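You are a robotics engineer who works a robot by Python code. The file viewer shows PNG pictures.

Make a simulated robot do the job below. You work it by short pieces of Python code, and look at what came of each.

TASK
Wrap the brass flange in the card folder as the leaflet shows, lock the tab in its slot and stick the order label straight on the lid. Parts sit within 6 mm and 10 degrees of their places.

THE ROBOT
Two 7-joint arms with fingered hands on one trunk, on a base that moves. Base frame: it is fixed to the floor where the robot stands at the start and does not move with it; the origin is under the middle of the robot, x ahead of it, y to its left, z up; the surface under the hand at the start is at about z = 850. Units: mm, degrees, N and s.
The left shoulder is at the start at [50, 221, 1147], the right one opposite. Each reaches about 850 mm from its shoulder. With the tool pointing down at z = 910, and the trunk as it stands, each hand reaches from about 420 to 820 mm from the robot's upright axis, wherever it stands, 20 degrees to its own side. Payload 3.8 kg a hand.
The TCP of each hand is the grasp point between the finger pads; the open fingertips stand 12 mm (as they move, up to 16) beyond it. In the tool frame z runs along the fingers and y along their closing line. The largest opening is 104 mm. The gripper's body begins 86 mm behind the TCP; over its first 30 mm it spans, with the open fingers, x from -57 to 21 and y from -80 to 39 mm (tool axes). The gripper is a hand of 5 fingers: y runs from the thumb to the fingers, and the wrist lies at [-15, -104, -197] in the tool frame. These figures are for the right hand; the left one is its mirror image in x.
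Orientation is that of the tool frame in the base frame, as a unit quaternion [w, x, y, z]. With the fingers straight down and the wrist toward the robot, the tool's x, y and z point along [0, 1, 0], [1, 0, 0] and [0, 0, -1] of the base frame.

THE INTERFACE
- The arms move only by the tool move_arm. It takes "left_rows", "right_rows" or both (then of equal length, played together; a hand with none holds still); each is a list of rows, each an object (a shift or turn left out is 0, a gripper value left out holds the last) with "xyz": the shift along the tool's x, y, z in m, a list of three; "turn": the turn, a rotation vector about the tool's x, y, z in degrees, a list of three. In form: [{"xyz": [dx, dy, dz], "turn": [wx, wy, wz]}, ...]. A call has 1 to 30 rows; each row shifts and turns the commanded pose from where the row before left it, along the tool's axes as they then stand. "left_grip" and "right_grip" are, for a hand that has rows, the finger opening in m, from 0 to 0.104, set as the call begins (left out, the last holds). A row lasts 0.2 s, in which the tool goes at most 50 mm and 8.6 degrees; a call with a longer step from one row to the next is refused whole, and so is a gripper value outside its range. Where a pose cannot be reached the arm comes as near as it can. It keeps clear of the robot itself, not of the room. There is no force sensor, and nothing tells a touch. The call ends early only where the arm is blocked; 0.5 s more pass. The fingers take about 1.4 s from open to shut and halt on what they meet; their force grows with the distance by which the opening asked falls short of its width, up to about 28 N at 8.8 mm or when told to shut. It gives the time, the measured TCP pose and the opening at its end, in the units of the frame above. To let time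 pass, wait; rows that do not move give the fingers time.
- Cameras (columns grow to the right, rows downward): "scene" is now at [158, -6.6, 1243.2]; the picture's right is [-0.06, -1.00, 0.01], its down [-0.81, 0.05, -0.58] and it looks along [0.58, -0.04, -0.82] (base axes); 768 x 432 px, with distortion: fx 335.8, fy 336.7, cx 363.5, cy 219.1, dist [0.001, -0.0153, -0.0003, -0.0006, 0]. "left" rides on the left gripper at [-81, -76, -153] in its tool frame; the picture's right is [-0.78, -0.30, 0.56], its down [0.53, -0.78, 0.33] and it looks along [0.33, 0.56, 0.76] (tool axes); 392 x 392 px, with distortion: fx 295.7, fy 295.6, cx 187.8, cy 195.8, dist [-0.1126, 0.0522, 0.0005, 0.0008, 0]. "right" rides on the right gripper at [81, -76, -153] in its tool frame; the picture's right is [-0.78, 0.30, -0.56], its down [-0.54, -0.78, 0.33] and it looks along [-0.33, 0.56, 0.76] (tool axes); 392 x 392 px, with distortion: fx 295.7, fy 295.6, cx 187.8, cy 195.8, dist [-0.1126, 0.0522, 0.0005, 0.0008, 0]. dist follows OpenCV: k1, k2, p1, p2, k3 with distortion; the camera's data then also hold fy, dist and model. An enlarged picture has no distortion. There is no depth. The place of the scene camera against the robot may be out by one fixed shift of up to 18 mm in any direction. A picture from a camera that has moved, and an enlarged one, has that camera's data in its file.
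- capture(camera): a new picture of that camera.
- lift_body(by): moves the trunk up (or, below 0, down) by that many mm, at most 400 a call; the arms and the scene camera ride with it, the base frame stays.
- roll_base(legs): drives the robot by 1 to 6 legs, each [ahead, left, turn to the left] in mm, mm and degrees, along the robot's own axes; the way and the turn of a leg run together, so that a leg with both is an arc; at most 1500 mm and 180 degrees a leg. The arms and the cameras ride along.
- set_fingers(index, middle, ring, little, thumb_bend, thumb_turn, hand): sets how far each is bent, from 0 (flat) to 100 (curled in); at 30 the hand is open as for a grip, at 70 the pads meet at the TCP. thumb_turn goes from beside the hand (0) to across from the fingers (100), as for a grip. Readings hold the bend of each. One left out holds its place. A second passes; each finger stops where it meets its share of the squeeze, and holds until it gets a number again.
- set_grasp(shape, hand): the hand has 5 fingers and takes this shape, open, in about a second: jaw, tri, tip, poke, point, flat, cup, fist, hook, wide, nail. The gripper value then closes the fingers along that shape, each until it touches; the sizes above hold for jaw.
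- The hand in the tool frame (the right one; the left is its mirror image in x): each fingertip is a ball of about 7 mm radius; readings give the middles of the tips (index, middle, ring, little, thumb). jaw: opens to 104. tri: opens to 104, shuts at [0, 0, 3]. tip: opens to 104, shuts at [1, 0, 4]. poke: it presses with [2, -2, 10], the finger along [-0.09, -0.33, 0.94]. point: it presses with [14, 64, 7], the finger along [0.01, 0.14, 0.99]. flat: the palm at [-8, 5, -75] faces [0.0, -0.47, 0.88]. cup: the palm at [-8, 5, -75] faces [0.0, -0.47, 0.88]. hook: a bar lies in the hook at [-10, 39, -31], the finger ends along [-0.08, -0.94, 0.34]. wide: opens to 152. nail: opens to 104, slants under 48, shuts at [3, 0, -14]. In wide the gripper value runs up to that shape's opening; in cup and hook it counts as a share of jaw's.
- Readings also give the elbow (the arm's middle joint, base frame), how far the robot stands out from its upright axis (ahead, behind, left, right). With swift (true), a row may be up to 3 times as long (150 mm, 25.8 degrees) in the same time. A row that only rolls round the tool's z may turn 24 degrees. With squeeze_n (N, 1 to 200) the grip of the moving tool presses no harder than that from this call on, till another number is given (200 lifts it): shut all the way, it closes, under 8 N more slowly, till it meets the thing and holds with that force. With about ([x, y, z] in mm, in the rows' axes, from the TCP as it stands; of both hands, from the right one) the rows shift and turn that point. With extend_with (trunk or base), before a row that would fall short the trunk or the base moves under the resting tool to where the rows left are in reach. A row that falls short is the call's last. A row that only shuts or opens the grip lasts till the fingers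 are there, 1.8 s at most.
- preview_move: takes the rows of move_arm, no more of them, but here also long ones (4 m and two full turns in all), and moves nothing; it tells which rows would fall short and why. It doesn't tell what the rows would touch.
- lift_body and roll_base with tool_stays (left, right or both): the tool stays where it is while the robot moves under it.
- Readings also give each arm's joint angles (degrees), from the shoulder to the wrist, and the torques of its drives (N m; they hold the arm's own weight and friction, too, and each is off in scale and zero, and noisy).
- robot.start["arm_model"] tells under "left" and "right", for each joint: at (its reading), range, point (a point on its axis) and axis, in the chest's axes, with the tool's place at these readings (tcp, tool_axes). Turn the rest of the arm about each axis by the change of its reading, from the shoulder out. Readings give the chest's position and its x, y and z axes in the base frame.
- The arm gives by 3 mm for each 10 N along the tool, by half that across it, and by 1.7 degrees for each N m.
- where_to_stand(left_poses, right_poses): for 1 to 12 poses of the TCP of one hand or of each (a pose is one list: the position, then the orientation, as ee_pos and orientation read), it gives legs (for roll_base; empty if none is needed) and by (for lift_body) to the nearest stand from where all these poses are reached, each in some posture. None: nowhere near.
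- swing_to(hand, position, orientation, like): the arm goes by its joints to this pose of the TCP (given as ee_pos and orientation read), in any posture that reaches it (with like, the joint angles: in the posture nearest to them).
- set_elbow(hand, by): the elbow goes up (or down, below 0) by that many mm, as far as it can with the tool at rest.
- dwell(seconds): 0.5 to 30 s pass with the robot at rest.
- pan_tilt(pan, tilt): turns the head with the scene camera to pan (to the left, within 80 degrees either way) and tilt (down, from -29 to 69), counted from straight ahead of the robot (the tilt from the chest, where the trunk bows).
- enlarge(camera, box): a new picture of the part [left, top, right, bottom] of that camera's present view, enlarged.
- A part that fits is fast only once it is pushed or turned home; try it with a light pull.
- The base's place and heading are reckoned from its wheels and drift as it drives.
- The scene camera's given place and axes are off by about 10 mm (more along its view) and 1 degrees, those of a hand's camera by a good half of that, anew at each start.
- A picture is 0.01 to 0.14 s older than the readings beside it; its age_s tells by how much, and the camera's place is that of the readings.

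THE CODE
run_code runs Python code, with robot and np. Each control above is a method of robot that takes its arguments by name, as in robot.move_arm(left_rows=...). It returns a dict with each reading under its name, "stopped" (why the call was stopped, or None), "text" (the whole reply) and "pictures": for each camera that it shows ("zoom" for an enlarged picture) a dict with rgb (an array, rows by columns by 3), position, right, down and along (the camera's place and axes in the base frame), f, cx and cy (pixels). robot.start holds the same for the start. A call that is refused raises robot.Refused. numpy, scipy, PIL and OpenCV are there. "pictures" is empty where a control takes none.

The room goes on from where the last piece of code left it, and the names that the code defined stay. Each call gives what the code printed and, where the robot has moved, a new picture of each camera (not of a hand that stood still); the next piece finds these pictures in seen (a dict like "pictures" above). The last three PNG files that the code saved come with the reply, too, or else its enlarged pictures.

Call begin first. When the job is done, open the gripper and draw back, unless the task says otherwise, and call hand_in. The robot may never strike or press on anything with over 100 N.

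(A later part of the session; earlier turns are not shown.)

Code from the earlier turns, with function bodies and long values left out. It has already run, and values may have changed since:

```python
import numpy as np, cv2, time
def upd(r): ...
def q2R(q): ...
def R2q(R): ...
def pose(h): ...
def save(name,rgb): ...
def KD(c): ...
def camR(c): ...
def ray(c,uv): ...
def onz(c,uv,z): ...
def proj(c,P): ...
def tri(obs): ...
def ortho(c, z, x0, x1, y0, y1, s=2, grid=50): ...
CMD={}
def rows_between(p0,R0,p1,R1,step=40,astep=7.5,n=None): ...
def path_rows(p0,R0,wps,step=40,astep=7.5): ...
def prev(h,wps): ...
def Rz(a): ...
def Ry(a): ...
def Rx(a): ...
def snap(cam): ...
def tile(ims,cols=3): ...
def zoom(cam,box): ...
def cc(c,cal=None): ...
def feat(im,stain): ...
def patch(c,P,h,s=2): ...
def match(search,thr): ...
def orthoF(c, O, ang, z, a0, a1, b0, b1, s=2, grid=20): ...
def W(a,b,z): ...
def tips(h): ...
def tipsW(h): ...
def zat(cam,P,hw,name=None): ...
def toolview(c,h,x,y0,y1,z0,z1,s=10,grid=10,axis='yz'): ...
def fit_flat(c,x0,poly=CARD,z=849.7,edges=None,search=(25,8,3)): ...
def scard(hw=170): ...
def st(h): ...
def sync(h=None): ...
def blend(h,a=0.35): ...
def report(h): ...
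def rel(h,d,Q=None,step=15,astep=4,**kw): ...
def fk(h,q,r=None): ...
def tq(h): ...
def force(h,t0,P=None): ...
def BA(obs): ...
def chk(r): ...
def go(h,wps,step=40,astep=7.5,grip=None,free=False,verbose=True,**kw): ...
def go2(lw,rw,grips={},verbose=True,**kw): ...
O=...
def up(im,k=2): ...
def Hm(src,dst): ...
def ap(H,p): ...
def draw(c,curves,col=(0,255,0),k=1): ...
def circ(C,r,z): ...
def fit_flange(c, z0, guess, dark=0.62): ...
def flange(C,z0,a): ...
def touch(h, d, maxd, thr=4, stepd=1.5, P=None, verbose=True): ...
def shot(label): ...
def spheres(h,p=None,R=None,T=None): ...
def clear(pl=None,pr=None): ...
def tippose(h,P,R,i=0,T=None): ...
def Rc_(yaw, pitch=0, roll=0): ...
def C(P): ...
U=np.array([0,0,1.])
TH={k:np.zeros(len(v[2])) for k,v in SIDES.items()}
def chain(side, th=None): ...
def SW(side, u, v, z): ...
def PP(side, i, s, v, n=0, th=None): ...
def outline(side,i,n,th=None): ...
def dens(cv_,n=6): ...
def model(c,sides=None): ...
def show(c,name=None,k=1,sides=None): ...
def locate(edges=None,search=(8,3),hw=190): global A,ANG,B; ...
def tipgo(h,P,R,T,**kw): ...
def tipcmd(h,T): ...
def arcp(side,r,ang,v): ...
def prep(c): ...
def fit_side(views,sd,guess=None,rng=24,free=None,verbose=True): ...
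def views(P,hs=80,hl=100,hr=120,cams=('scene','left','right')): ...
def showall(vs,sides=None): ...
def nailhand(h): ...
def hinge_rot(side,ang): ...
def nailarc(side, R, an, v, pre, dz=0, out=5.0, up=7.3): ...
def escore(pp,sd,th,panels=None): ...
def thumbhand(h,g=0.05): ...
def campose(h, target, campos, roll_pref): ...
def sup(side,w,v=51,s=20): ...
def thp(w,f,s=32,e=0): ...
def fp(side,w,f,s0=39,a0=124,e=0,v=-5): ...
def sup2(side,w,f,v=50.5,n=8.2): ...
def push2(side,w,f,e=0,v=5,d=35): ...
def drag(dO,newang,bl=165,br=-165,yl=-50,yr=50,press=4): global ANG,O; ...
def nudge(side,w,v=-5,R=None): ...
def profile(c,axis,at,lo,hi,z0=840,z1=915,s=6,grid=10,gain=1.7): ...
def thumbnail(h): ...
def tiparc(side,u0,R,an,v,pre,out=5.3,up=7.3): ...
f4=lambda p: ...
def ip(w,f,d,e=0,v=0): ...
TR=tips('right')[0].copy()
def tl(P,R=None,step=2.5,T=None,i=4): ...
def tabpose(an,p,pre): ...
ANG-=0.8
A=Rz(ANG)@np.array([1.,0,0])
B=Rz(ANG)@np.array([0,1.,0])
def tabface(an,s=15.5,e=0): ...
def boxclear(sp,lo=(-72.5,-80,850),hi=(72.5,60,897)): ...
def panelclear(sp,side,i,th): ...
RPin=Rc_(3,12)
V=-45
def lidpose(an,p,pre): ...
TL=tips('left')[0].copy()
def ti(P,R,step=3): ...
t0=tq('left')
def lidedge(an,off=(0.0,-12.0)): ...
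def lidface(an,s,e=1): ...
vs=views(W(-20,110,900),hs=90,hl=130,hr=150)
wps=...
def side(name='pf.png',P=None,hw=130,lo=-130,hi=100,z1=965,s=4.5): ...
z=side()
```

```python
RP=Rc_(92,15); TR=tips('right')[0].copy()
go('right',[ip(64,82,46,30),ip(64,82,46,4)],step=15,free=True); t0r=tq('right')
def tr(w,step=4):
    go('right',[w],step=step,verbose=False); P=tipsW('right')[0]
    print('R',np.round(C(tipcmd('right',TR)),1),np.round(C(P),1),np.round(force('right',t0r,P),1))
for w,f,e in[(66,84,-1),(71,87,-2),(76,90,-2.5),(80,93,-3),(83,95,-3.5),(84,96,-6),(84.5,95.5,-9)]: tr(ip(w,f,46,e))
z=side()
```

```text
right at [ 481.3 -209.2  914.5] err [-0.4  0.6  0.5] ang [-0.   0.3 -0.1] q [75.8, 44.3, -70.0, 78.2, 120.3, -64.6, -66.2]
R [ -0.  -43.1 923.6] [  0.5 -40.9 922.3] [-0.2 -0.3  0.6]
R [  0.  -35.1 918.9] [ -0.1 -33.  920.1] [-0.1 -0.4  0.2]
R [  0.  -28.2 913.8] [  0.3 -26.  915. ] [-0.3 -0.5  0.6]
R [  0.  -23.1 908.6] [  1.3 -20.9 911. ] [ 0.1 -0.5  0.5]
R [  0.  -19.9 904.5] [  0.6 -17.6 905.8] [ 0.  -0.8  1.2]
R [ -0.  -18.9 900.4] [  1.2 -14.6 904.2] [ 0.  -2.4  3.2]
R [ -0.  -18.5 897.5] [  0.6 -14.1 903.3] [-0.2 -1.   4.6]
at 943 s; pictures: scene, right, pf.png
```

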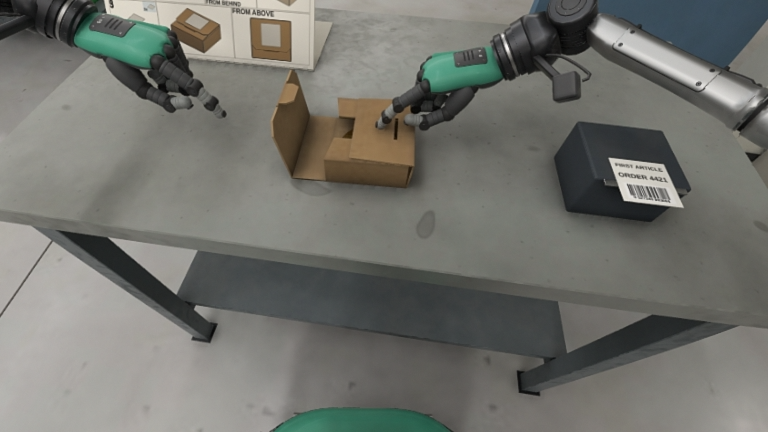

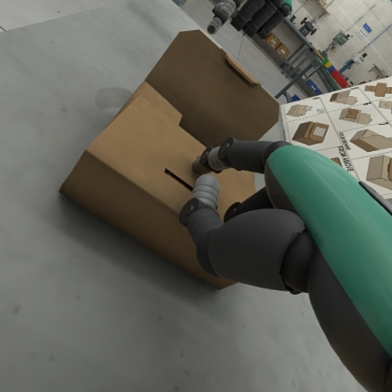

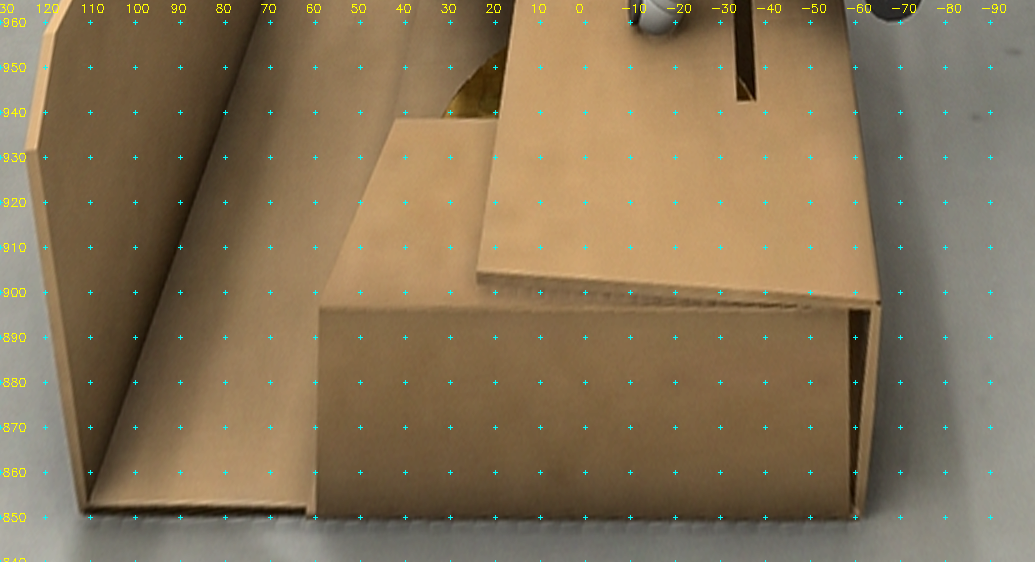

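```python
tr(tippose('right',W(0,-17.5,893),RP,T=TR))
V=0
def lp(w,f,s,p,e=0,v=None): return tippose('left',PP('lid',1,s,V if v is None else v,-(7.9-e),[w,f,94]),Rc_(-90,p),T=TL)
def tL(w,step=4):
    go('left',[w],step=step,verbose=False); P=tipsW('left')[0]
    print('L',np.round(C(tipcmd('left',TL)),1),np.round(C(P),1),np.round(force('left',t0,P),1))
w0=lp(1.5,81.5,26,25,-25); w1=lp(1.5,81.5,26,25,-4)
sp=spheres('left',*w1); print((sp[:,2]-sp[:,3]).min(),panelclear(sp,'lid',1,[1.5,81.5,94]))
go('left',[(w0[0]+B*30+U*20,w0[1]),w0,w1],step=15,free=True); t0=tq('left')
for w,f,s,p in[(3,85,26,25),(8,88,26,25),(14,91,25.5,24),(20,92,25,23),(26,92,24.5,22)]: tL(lp(w,f,s,p,1))
z=side()
```

```text
R [ -0.  -17.5 893. ] [ -0.6 -14.6 901.7] [-0.1 -1.8  9.2]
869.1602487916372 4.3
left at [504.4  81.6 850.9] err [0.2 0.6 0.9] ang [ 0.4  0.1 -0. ] q [61.2, 26.9, -33.0, 43.0, 103.1, -93.8, -93.5]
L [ -0.  119.2 879.5] [  0.2 122.2 877.7] [1.  1.8 0.7]
L [ -0.  115.2 884.7] [ -0.2 118.6 885.4] [ 0.6  2.2 -0. ]
L [  0.  110.1 889.6] [ -1.8 113.7 888.7] [ 0.1  2.  -0.4]
L [  0.  105.5 893.9] [ -0.2 107.8 892.2] [-0.2  1.5 -0.4]
L [  0.  101.1 897.8] [ -1.9 102.1 897. ] [0.  2.4 0.2]
at 951 s; pictures: scene, left, pf.png
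```

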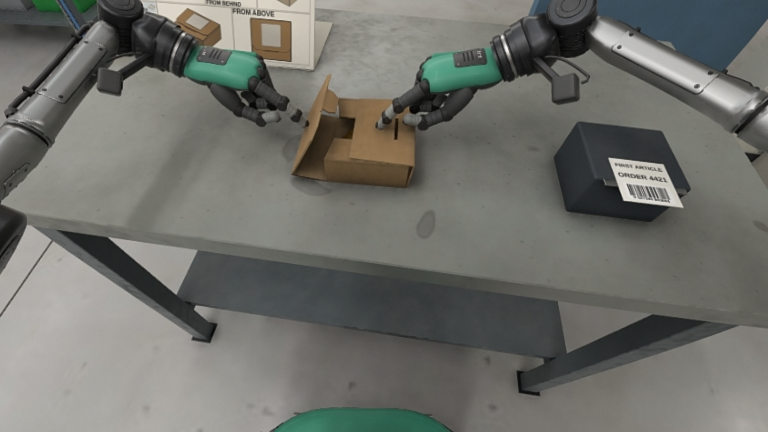

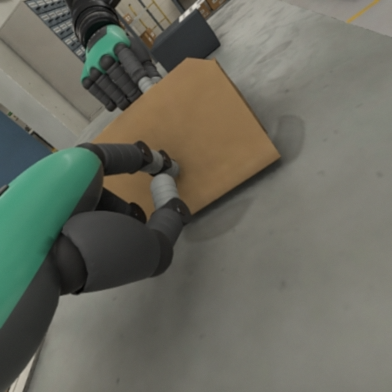

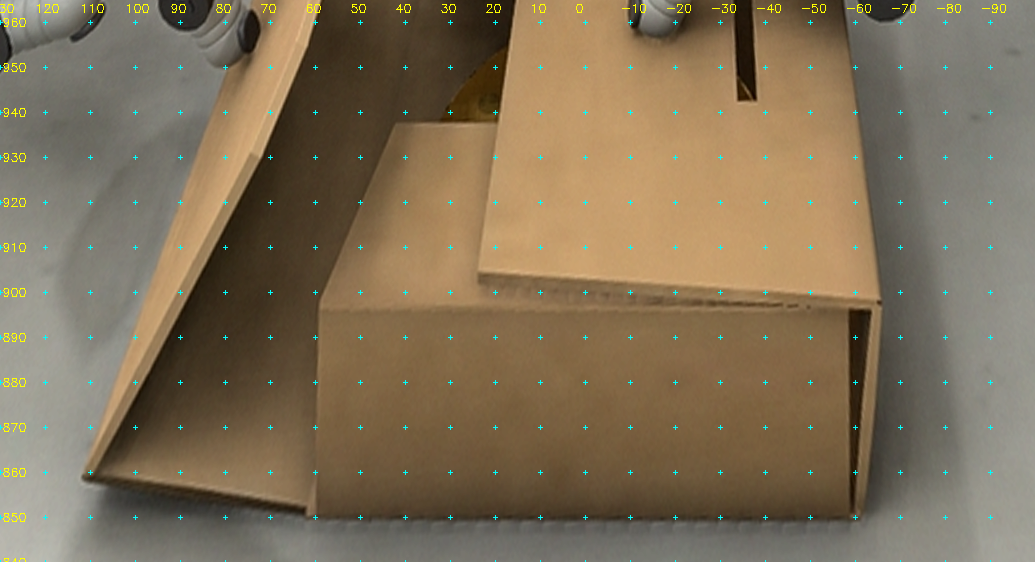

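```python
go('left',[tippose('left',W(0,125,895),Rc_(-90,22),T=TL),tippose('left',W(0,150,890),Rc_(-90,22),T=TL)],step=15,free=True)
RS=Rc_(-35,15)
w=tippose('left',W(0,150,875),RS,T=TL)
print(prev('left',[w,tippose('left',W(0,120,862),RS,T=TL),tippose('left',W(0,100,890),RS,T=TL)])['text'])
for wl,P in[(0,W(0,120,862)),(25,W(0,110,885)),(45,W(0,98,898))]:
    ww=tippose('left',P,RS,T=TL); sp=spheres('left',*ww); print(panelclear(sp,'lid',1,[wl,88,94]),(sp[:,2]-sp[:,3]).min(),clear(ww,None)[0])
z=side()
```

```text
left at [507.5 105.8 865.9] err [ 1.1 -0.  -0.3] ang [ 0.1 -0.1  0.2] q [63.1, 29.7, -34.3, 44.3, 103.0, -95.0, -92.2]
every row is in reach
left fingertips at the last pose, as now bent (base frame): [[481.0, -1.0, 890.0], [434.0, 69.0, 927.0], [440.0, 84.0, 932.0], [447.0, 94.0, 936.0], [449.0, 20.0, 907.0]]
-0.7 852.8062138313926 125.5
-1.4 875.8062138313926 110.5
-0.9 888.8062138313926 97.2
at 952 s; pictures: scene, right, left, pf.png
```

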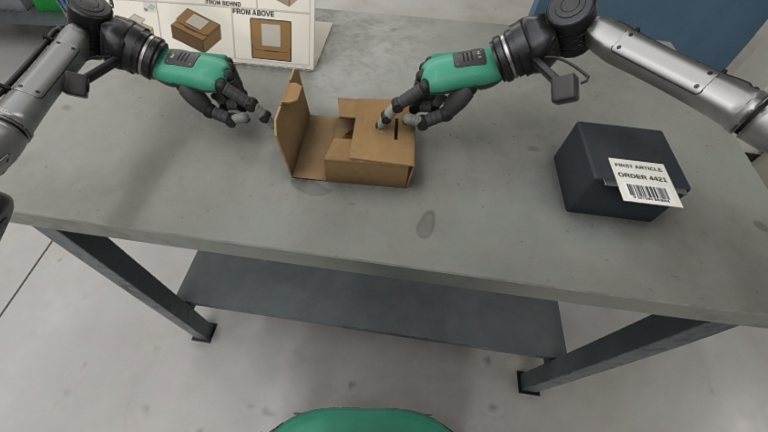

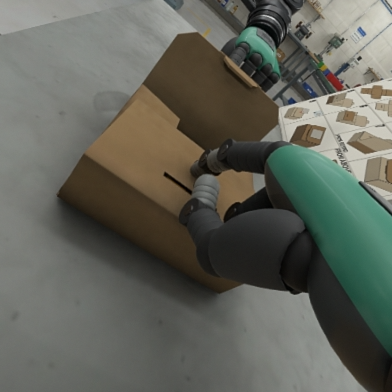

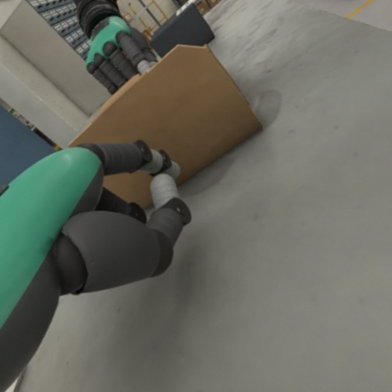

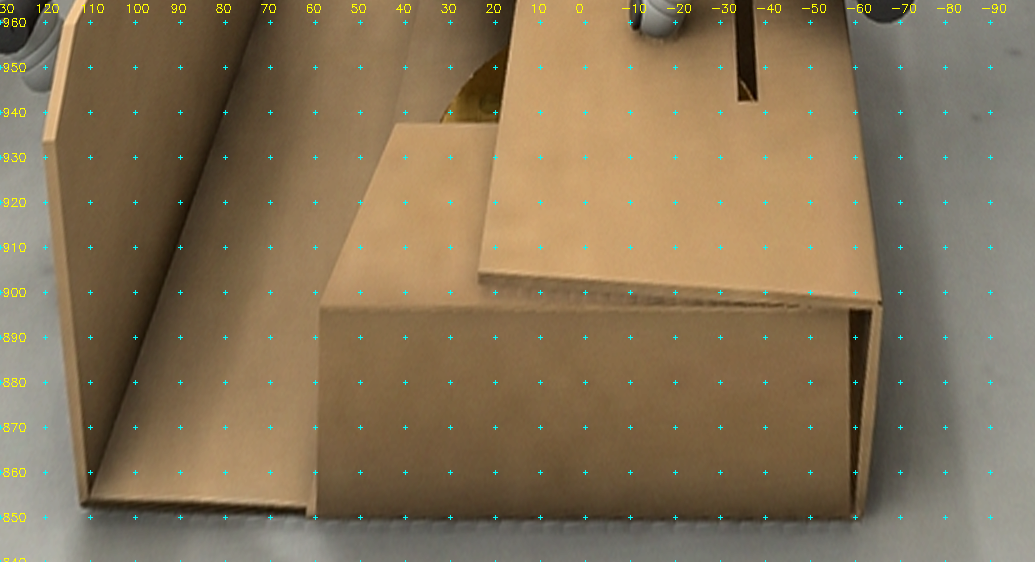

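```python
def lps(w,f,s,e,R=None): 
    P=PP('lid',1,s,0,-7.9,[w,f,94]); a=np.radians(w)
    return tippose('left',P-e*(B*np.cos(a*0.6)+U*np.sin(a*0.6)),RS if R is None else R,T=TL)
go('left',[w,tippose('left',W(0,126,861),RS,T=TL)],step=15,astep=6,free=True); t0=tq('left')
for e in(0,3,5.5): tL(lps(2.5,86,8,e),step=2.5)
for wl in(8,14,20): tL(lps(wl,90,8,5.5),step=2.5)
z=side()
```

```text
left at [445.2  74.  844.6] err [-2.2  0.3 -0. ] ang [-0.1 -0.3 -0. ] q [25.1, 55.0, -29.7, 112.0, 62.1, -43.1, -7.4]
L [ -0.  119.6 861.1] [ -0.4 121.3 860.8] [ 0.8  0.6 -0.4]
L [  0.  116.6 861.1] [ -2.2 122.3 858.9] [ 1.8  3.1 -0.6]
L [ -0.  114.1 861. ] [ -2.1 120.4 859.8] [0.8 8.1 1.3]
L [  0.  112.2 866.7] [ -0.6 119.5 865.4] [ 4.2  8.3 -1.7]
L [ -0.  110.3 872. ] [ -0.6 115.4 870.7] [ 3.2  7.8 -1.5]
L [  0.  107.8 877.2] [ -2.6 112.7 875.2] [ 2.6  8.1 -1.8]
at 961 s; pictures: scene, left, pf.png
```

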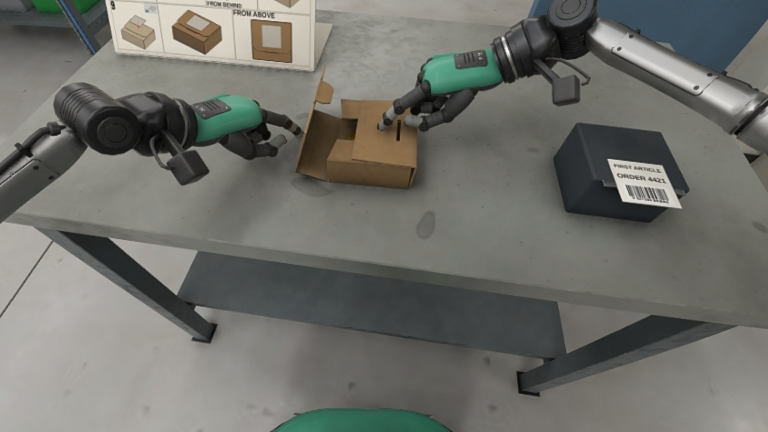

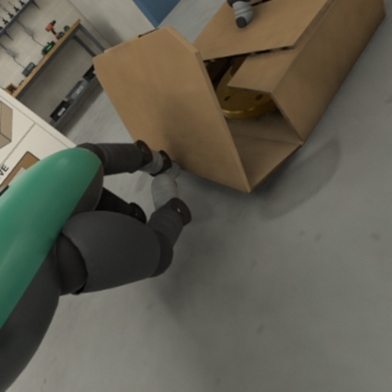

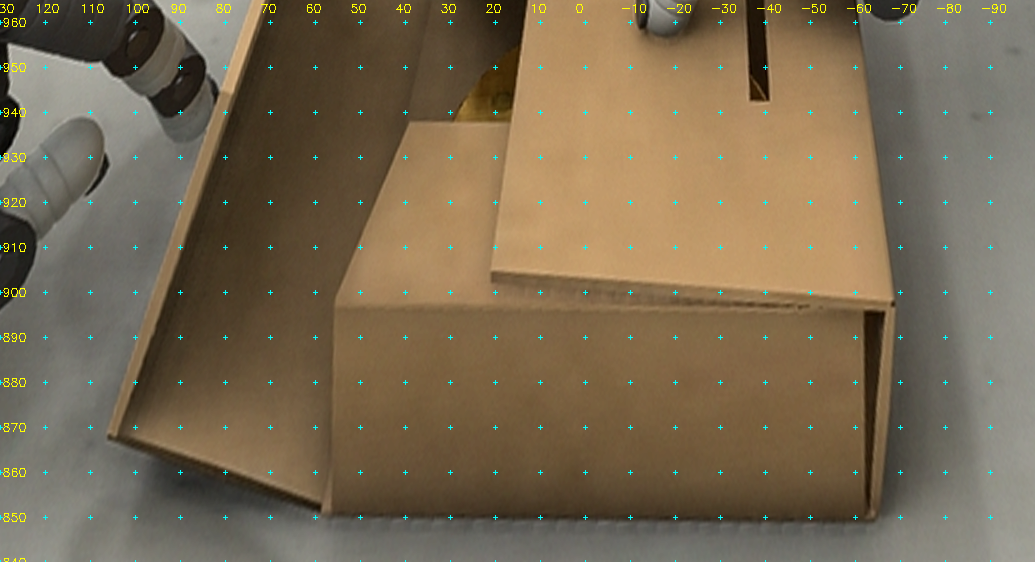

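```python
O[:2]+=(B*-3)[:2]
for wl in(26,32,38,44,50,55): tL(lps(wl,90,8,1.8),step=3)
z=side(); TH['lid']=np.array([55,88,94.]); TH['slot']=np.array([85,91.]); show(z,'zs.png')
```

```text
L [  0.  108.4 883.1] [  3.6 106.1 887.5] [0.2 5.  1.5]
L [  0.  104.7 887.8] [  0.3 103.2 890.1] [1.6 3.7 0.9]
L [ -0.  100.6 892.1] [ -3.3 102.3 892.2] [0.6 3.7 0.9]
L [ -0.   96.1 896. ] [  0.   94.6 896.8] [-1.1  3.9  2. ]
L [  0.   91.2 899.4] [  0.6  90.3 901.7] [-0.   3.   2.1]
L [  0.   86.9 901.8] [ -3.3  88.3 901.3] [0.6 2.8 1.7]
at 967 s; pictures: scene, right, left, pf.png, zs.png
```

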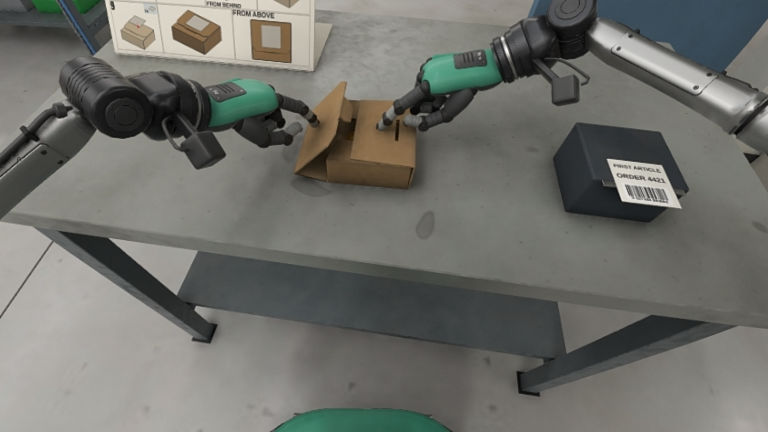

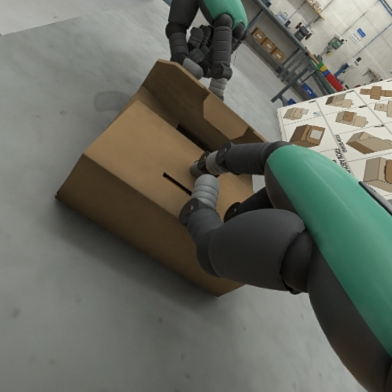

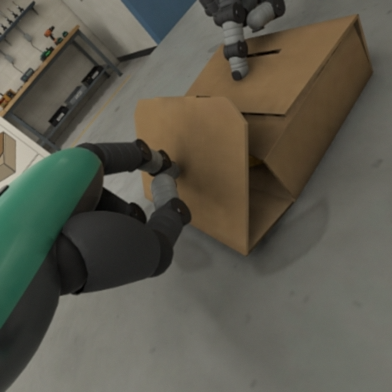

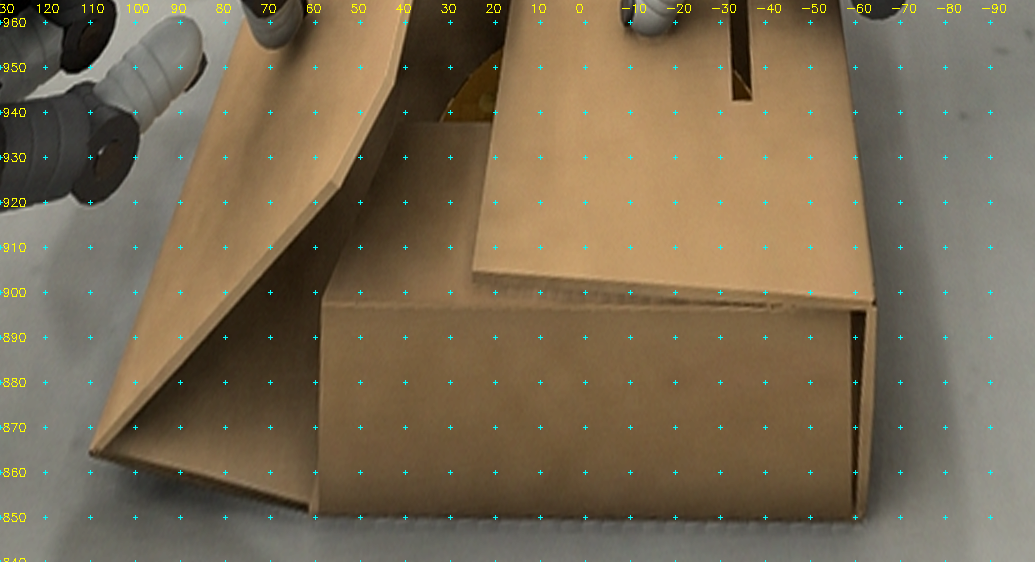

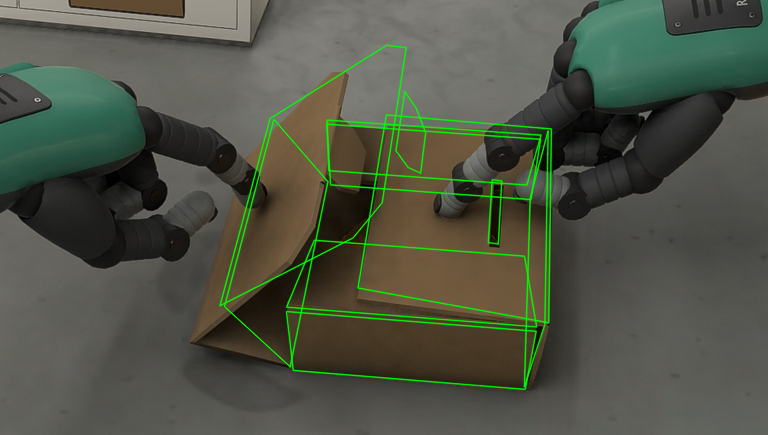

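```python
go('left',[tippose('left',W(0,125,905),RS,T=TL),tippose('left',W(0,160,900),RS,T=TL)],step=25,free=True)
z=side()
```

```text
left at [449.1 103.1 883.2] err [-1.  -1.5 -0.4] ang [-0.4  0.1 -0.1] q [26.2, 60.0, -24.8, 112.8, 71.2, -46.3, -10.5]
at 969 s; pictures: scene, right, left, pf.png
```

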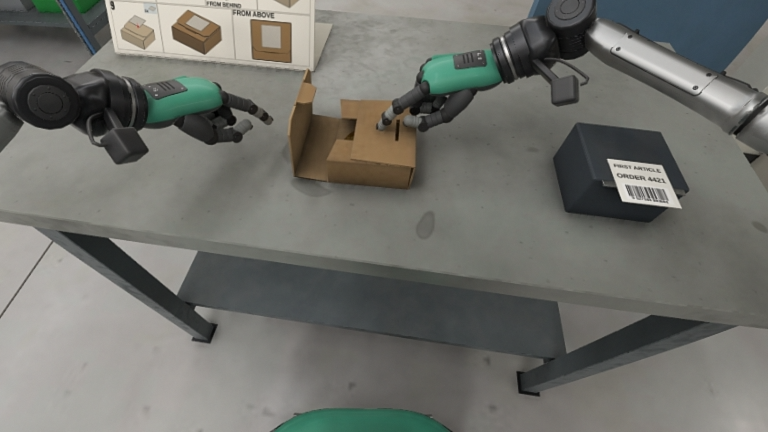

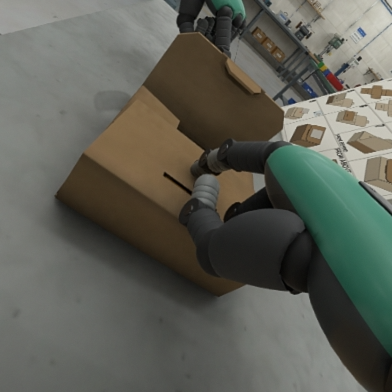

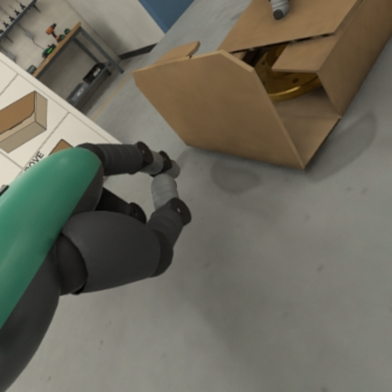

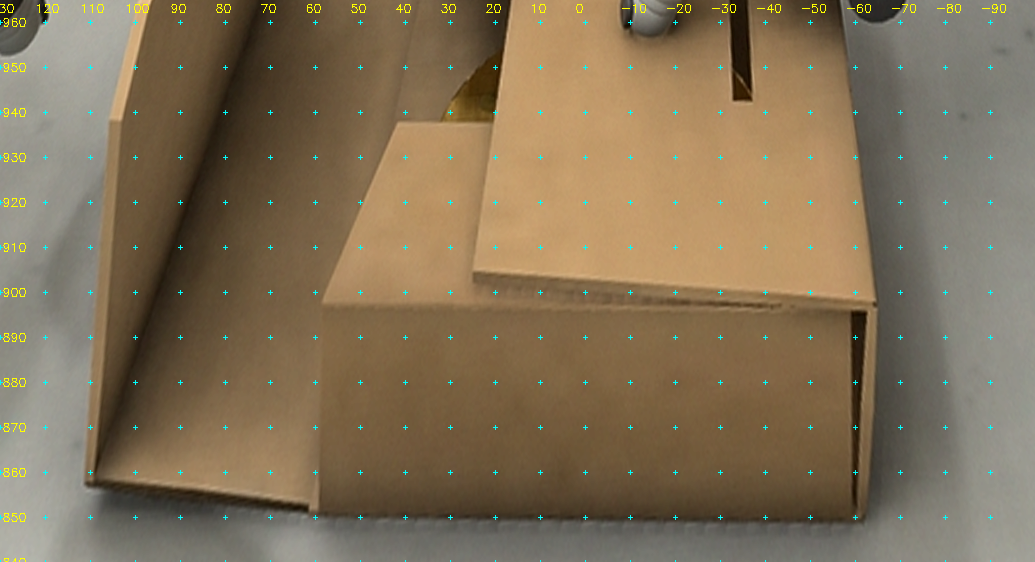

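```python
rel('right',U*-3,step=2,verbose=False); print(np.round(force('right',t0r,tipsW('right')[0]),1))
def corner(w,e,dz=0,R=None):
    a=np.radians(w); return tippose('left',W(0,61.3+50.5*np.cos(a)+np.sin(a)+8.5-e,850.8+50.5*np.sin(a)-np.cos(a)+dz),RS if R is None else R,T=TL)
go('left',[tippose('left',W(0,130,866),RS,T=TL)],step=15,free=True); t0=tq('left')
tL(tippose('left',W(0,126,856.5),RS,T=TL),step=3)
for e in(0,3,5.5): tL(corner(8,e,-0.5),step=2.5)
for wl in(12,17,22,27,32): tL(corner(wl,6,0.5),step=2.5)
z=side()
```

```text
[ 0.5 -4.1 14.5]
left at [448.2  74.3 849.8] err [ 0.7 -0.4  0.2] ang [-0.1  0.1 -0.1] q [25.7, 54.8, -28.9, 111.9, 63.1, -44.6, -7.8]
L [  0.  126.  856.5] [ -2.3 125.6 857.6] [-2.   1.2  1.8]
L [ -0.  119.9 856.3] [ -1.  119.2 855.8] [-2.5  1.4  1.9]
L [  0.  116.9 856.3] [ -0.4 119.1 857.1] [-1.4  2.2  1.6]
L [ -0.  114.4 856.3] [ -0.8 120.  855.8] [-0.7  5.4  2.9]
L [ -0.  113.4 860.8] [ -1.  120.8 859.2] [1.5 6.  0.9]
L [  0.  112.4 865.1] [ -1.6 117.3 862. ] [ 1.3  6.6 -0.3]
L [ -0.  111.  869.3] [ -0.5 115.1 867.5] [ 1.3  8.8 -0.2]
L [  0.  109.2 873.3] [  0.1 113.7 872.4] [-0.   8.7 -0.3]
L [  0.  107.2 877.2] [ -1.9 113.1 875.8] [ 2.   6.8 -0.8]
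at 978 s; pictures: scene, left, pf.png
```

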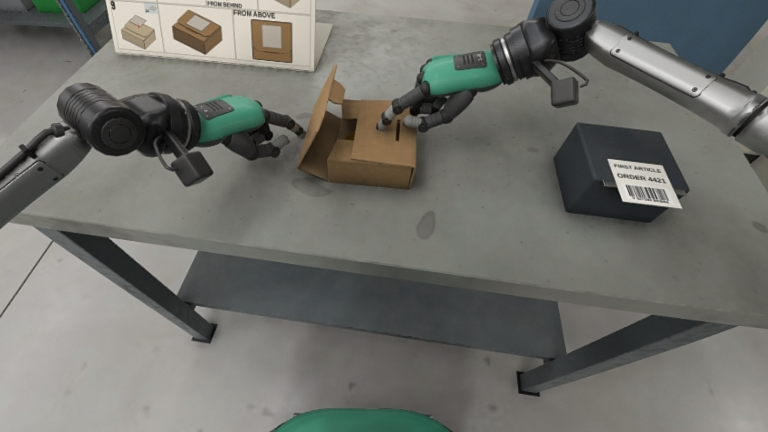

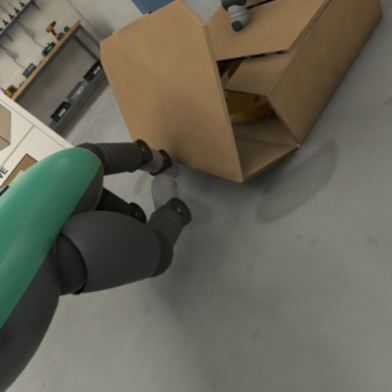

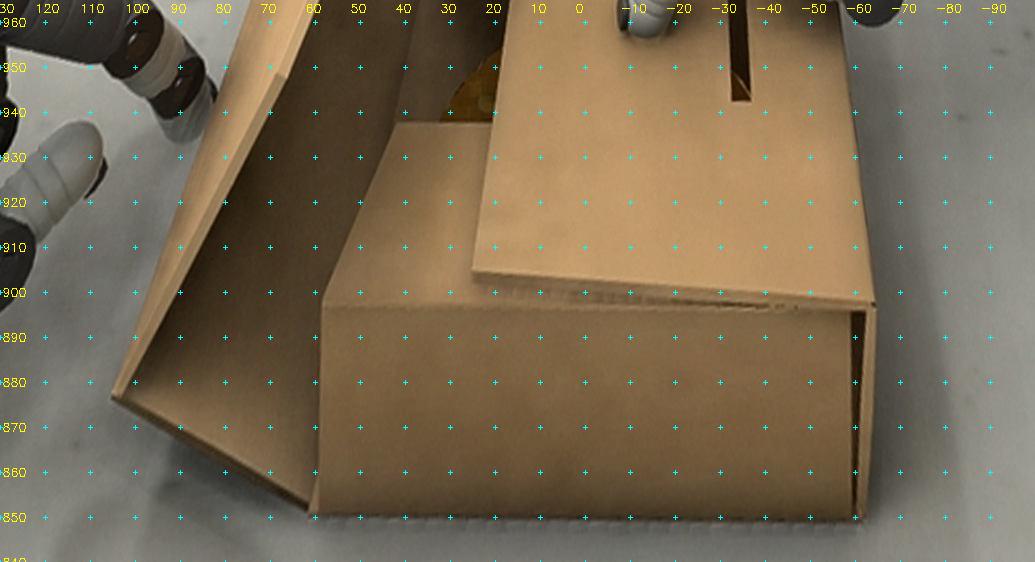

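```python
for wl,e,dz in[(36,6,-0.5),(41,5.5,-1.5),(46,5,-2.5),(51,4.5,-3.5),(55,4.5,-4)]: tL(corner(wl,e,dz),step=2.5)
z=side(); TH['lid']=np.array([55,86,94.]); show(z,'zs.png')
```

```text
L [  0.  105.2 879.2] [  1.8 108.8 878. ] [-2.3  9.1  1.8]
L [ -0.  103.1 881.7] [ -0.4 107.2 883.4] [0.3 7.9 0.9]
L [  0.  100.6 883.9] [ -0.8 104.  884.2] [-1.8  9.5  3.4]
L [ -0.   97.9 885.9] [ -0.8 101.4 887.1] [0.  8.1 3.1]
L [ -0.   95.1 887.6] [ -1.3  97.6 887.3] [-0.2  6.5  2.4]
at 983 s; pictures: scene, left, pf.png, zs.png
```

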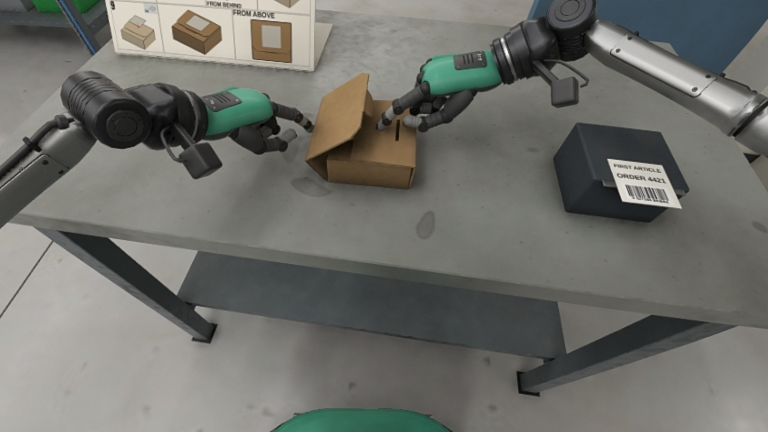

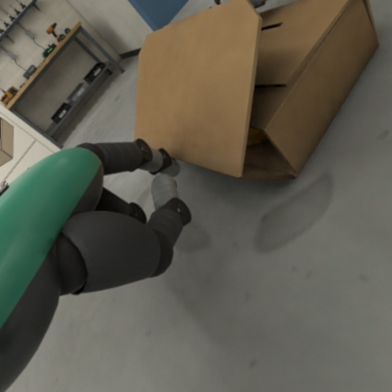

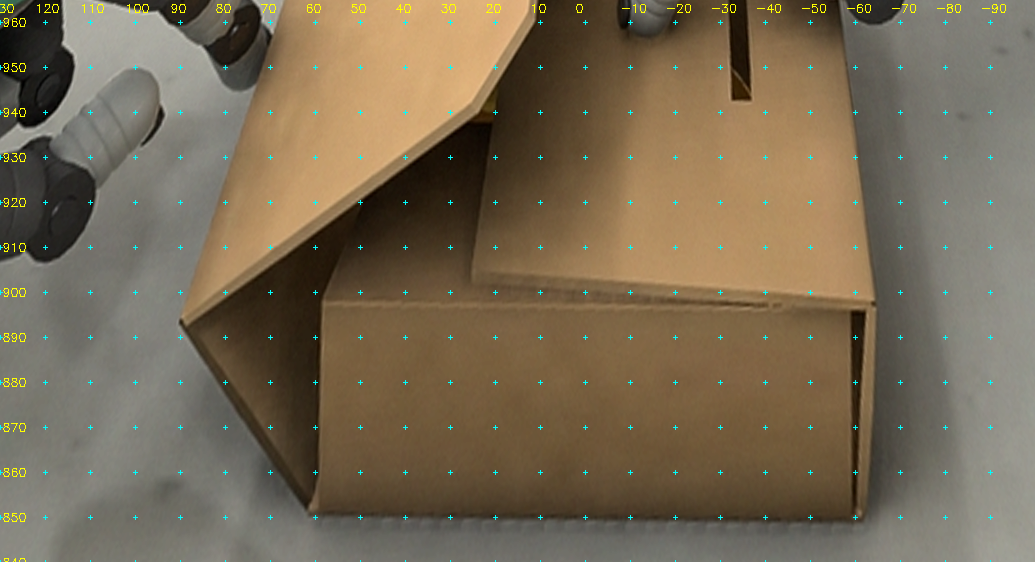

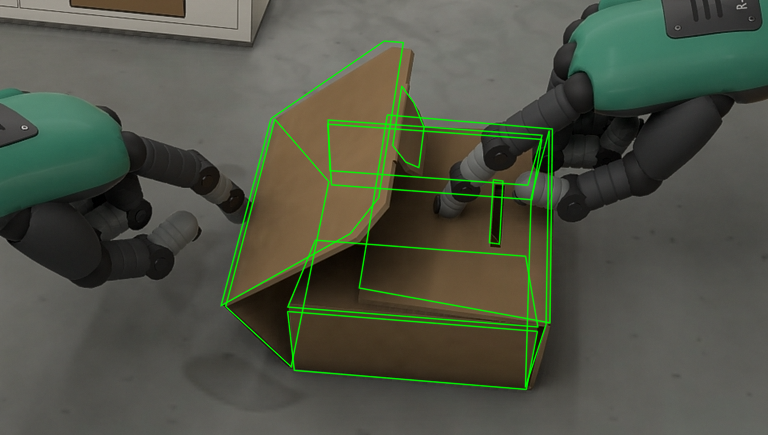

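```python
upd(robot.dwell(seconds=20))
for wl,e,dz in[(50,2,-4),(44,1,-4),(40,0,-4)]: tL(corner(wl,e,dz),step=2.5)
rel('right',U*10,step=3,verbose=False)
RW=Rc_(92,28)
go('right',[tippose('right',W(0,-32,925),RP,T=TR),tippose('right',W(0,-70,935),Rc_(92,20),T=TR),tippose('right',W(0,-108,915),RW,T=TR),tippose('right',W(0,-100,884),RW,T=TR)],step=10,free=True)
z=side()
```

```text
L [ -0.  101.  884.8] [ -2.3 100.4 887.1] [-1.7  1.4  0.7]
L [ -0.  105.8 881.2] [ -2.4 107.1 880.8] [-2.6  1.6  1.7]
L [  0.  109.1 878.5] [ -3.2 109.7 879.1] [-0.5  0.1  0.5]
right at [ 476.7 -258.8  854.7] err [-0.7 -0.6 -1.1] ang [-0.1 -0.1 -0.1] q [63.1, 46.7, -64.4, 68.2, 135.4, -67.2, -89.5]
at 1011 s; pictures: scene, right, left, pf.png
```

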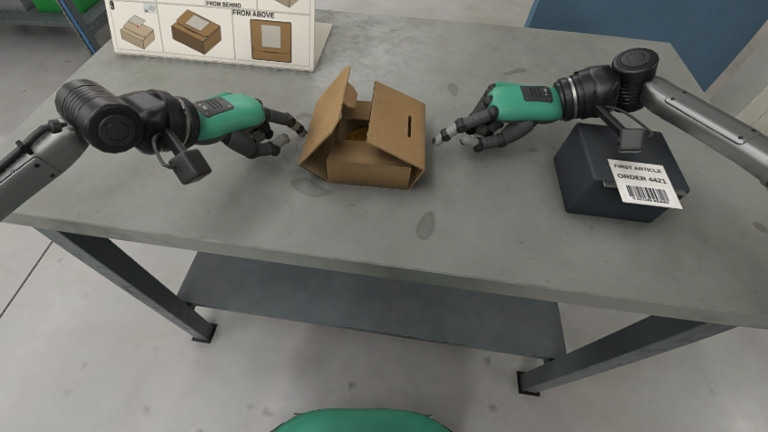

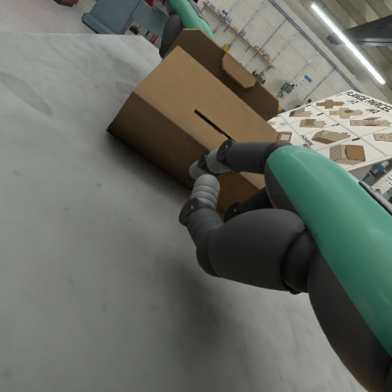

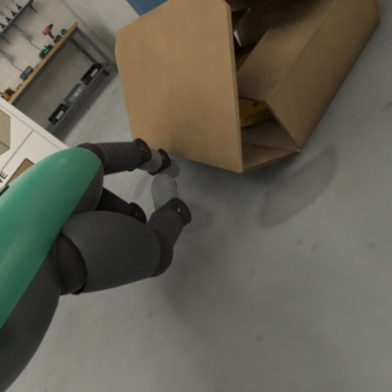

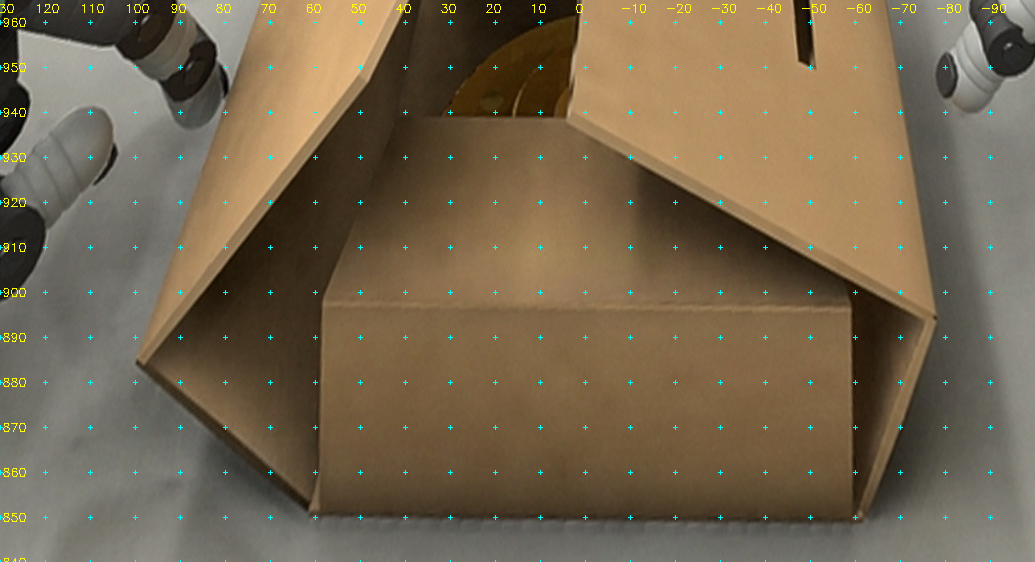

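```python
def dispclear(sp):
    Q=(sp[:,:3]-np.array([405,-447,0]))@Rz(-8); lo=np.array([-85,-65,850]); hi=np.array([65,65,926])
    return round((np.linalg.norm(np.maximum(0,np.maximum(lo-Q,Q-hi)),axis=1)-sp[:,3]).min(),1)
print('now',dispclear(spheres('right')))
RW=Rc_(92,16); w=tippose('right',W(0,-92,886),RW,T=TR); print(dispclear(spheres('right',*w)))
go('right',[w],step=8,astep=3,free=True); t0r=tq('right')
RLw=Rc_(-90,25)
go('left',[tippose('left',W(0,130,884),RS,T=TL),tippose('left',W(0,128,882),RLw,T=TL),tippose('left',W(0,113,878),RLw,T=TL)],step=10,astep=6,free=True); t0=tq('left')
def lw(w,e):
    a=np.radians(w); k=np.clip((w-41)/49,0,1)
    return tippose('left',W(0,61.3+50.5*np.cos(a)+np.sin(a)+5.5+2.5*k-e,850.8+50.5*np.sin(a)-np.cos(a)-5.3-3*k),Rc_(-90,25-7*k),T=TL)
def rw(w,e): return tippose('right',PP('slot',0,36,0,-8.3,[w,84])+B*(e-0.7),RW,T=TR)
def both(l,r):
    go2([l],[r],verbose=False); P=tipsW('left')[0]; Q=tipsW('right')[0]
    print('L',np.round(C(tipcmd('left',TL))[1:],1),np.round(C(P),1),np.round(force('left',t0,P),1),' R',np.round(C(tipcmd('right',TR))[1:],1),np.round(C(Q),1),np.round(force('right',t0r,Q),1))
both(lw(41,-2),rw(70,-3)); both(lw(42,1),rw(71,0.5)); both(lw(45,2),rw(76,1.5)); both(lw(48,2.5),rw(81,2)); both(lw(51,3),rw(86,2.5)); both(lw(54,3),rw(90,3))
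z=side()
```

```text
now -10.4
34.5
right at [ 478.2 -253.5  868.9] err [ 0.4  1.4 -0.6] ang [ 0.2 -0.3 -0.2] q [70.2, 47.9, -69.3, 75.1, 124.1, -65.0, -76.8]
left at [503.2  65.1 851.3] err [0.4 0.5 0.1] ang [ 0.3  0.  -0.1] q [60.1, 27.1, -34.6, 46.4, 104.5, -91.3, -91.6]
L [107.6 877.9] [  1.2 111.4 876.1] [ 0.7 -0.3  0.2]  R [-83.8 882.2] [ -1.9 -81.4 883.2] [ 0.6 -0.6 -0. ]
L [104.  878.5] [ -0.2 108.  876.8] [0.6 1.6 1.1]  R [-79.8 882.5] [ -1.5 -79.4 881.9] [ 0.5 -0.6 -0.7]
L [101.4 880.3] [ -0.4 106.3 878.8] [0.7 0.9 0.1]  R [-76.  884.1] [  0.  -76.3 884.2] [-0.4 -2.  -0.7]
L [ 99.2 881.9] [ -0.3 101.9 880.8] [0.4 1.3 0.4]  R [-72.5 885.5] [ -1.3 -71.7 884.2] [-0.2 -3.1 -1.3]
L [ 96.9 883.5] [ -3.5  99.8 882. ] [ 0.1  1.5 -0.2]  R [-69.  886.5] [ -0.8 -70.1 885.6] [ 0.3 -4.  -1.1]
L [ 95. 885.] [ -1.5  99.6 885.3] [ 0.   2.  -1.3]  R [-66.  887.2] [ -0.3 -65.2 887.7] [-0.2 -4.6 -1.4]
at 1020 s; pictures: scene, right, left, pf.png
```

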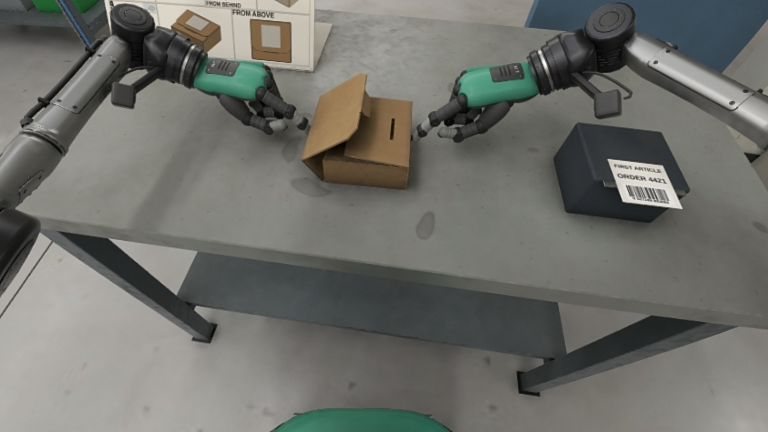

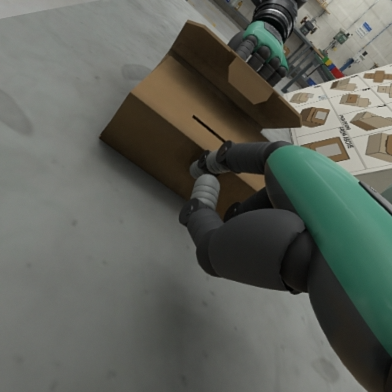

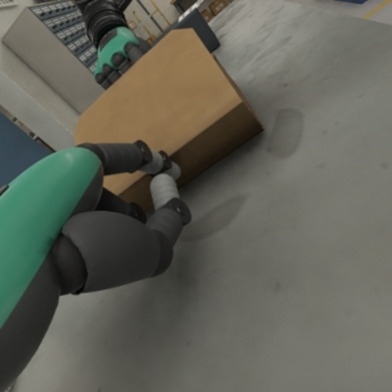

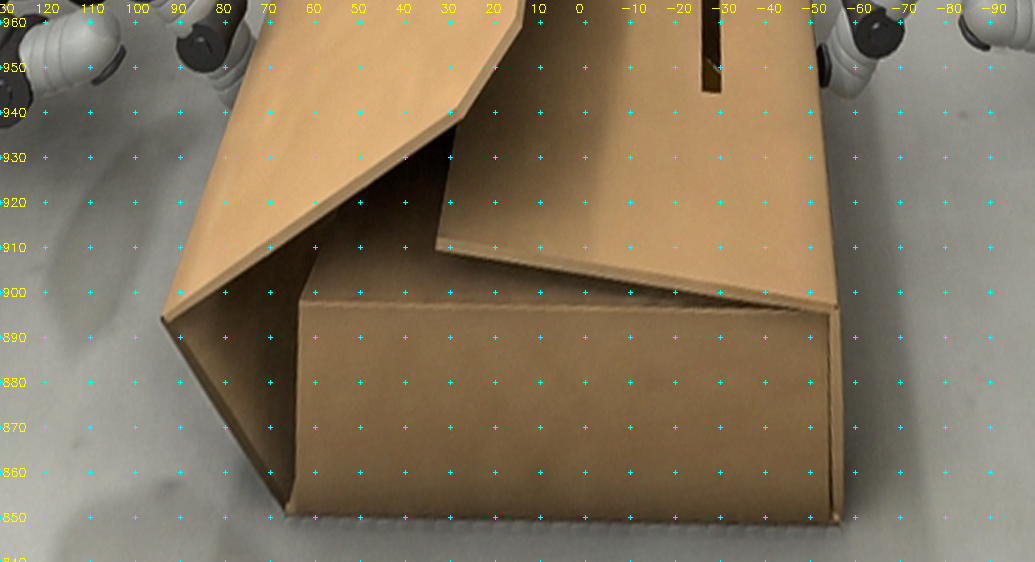

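```python
O[:2]+=(B*5+A*-0.4)[:2]; ANG-=0.7; A=Rz(ANG)@np.array([1.,0,0]); B=Rz(ANG)@np.array([0,1.,0])
rh=CMD['right']; rh=(rh[0]+B*1.5,rh[1])
for wl in(60,65,70,74,77): both(lw(wl,3),rh)
z=side()
vs=views(W(0,-25,905),hs=60,hl=110,hr=90,cams=('scene','right')); save('zs.png',vs[0]['rgb']); save('zr.png',up(vs[1]['rgb'],2))
```

```text
L [ 90.9 887.6] [  0.4  92.6 885.8] [-0.   1.6 -2.1]  R [-69.5 887.2] [ -0.2 -68.  888. ] [-0.5 -3.8 -0.5]
L [ 87.3 889.4] [ -0.9  89.4 889. ] [ 0.2  1.8 -1.9]  R [-69.5 887.2] [  0.8 -67.1 887.8] [ 0.1 -3.1 -0.6]
L [ 83.5 890.8] [ -1.1  86.2 890.4] [ 1.   2.5 -0.6]  R [-69.5 887.2] [  0.8 -67.3 887.9] [-0.4 -4.   0.2]
L [ 80.4 891.7] [  0.6  83.2 890.9] [-0.   1.9 -0.5]  R [-69.5 887.2] [  0.7 -67.2 887.9] [-0.6 -4.2  0.5]
L [ 78.  892.3] [ -0.4  81.9 890.1] [ 0.1  3.2 -0.9]  R [-69.5 887.2] [  0.6 -66.9 887.8] [-0.3 -3.6  0.1]
at 1024 s; pictures: scene, right, left, pf.png, zs.png, zr.png
```

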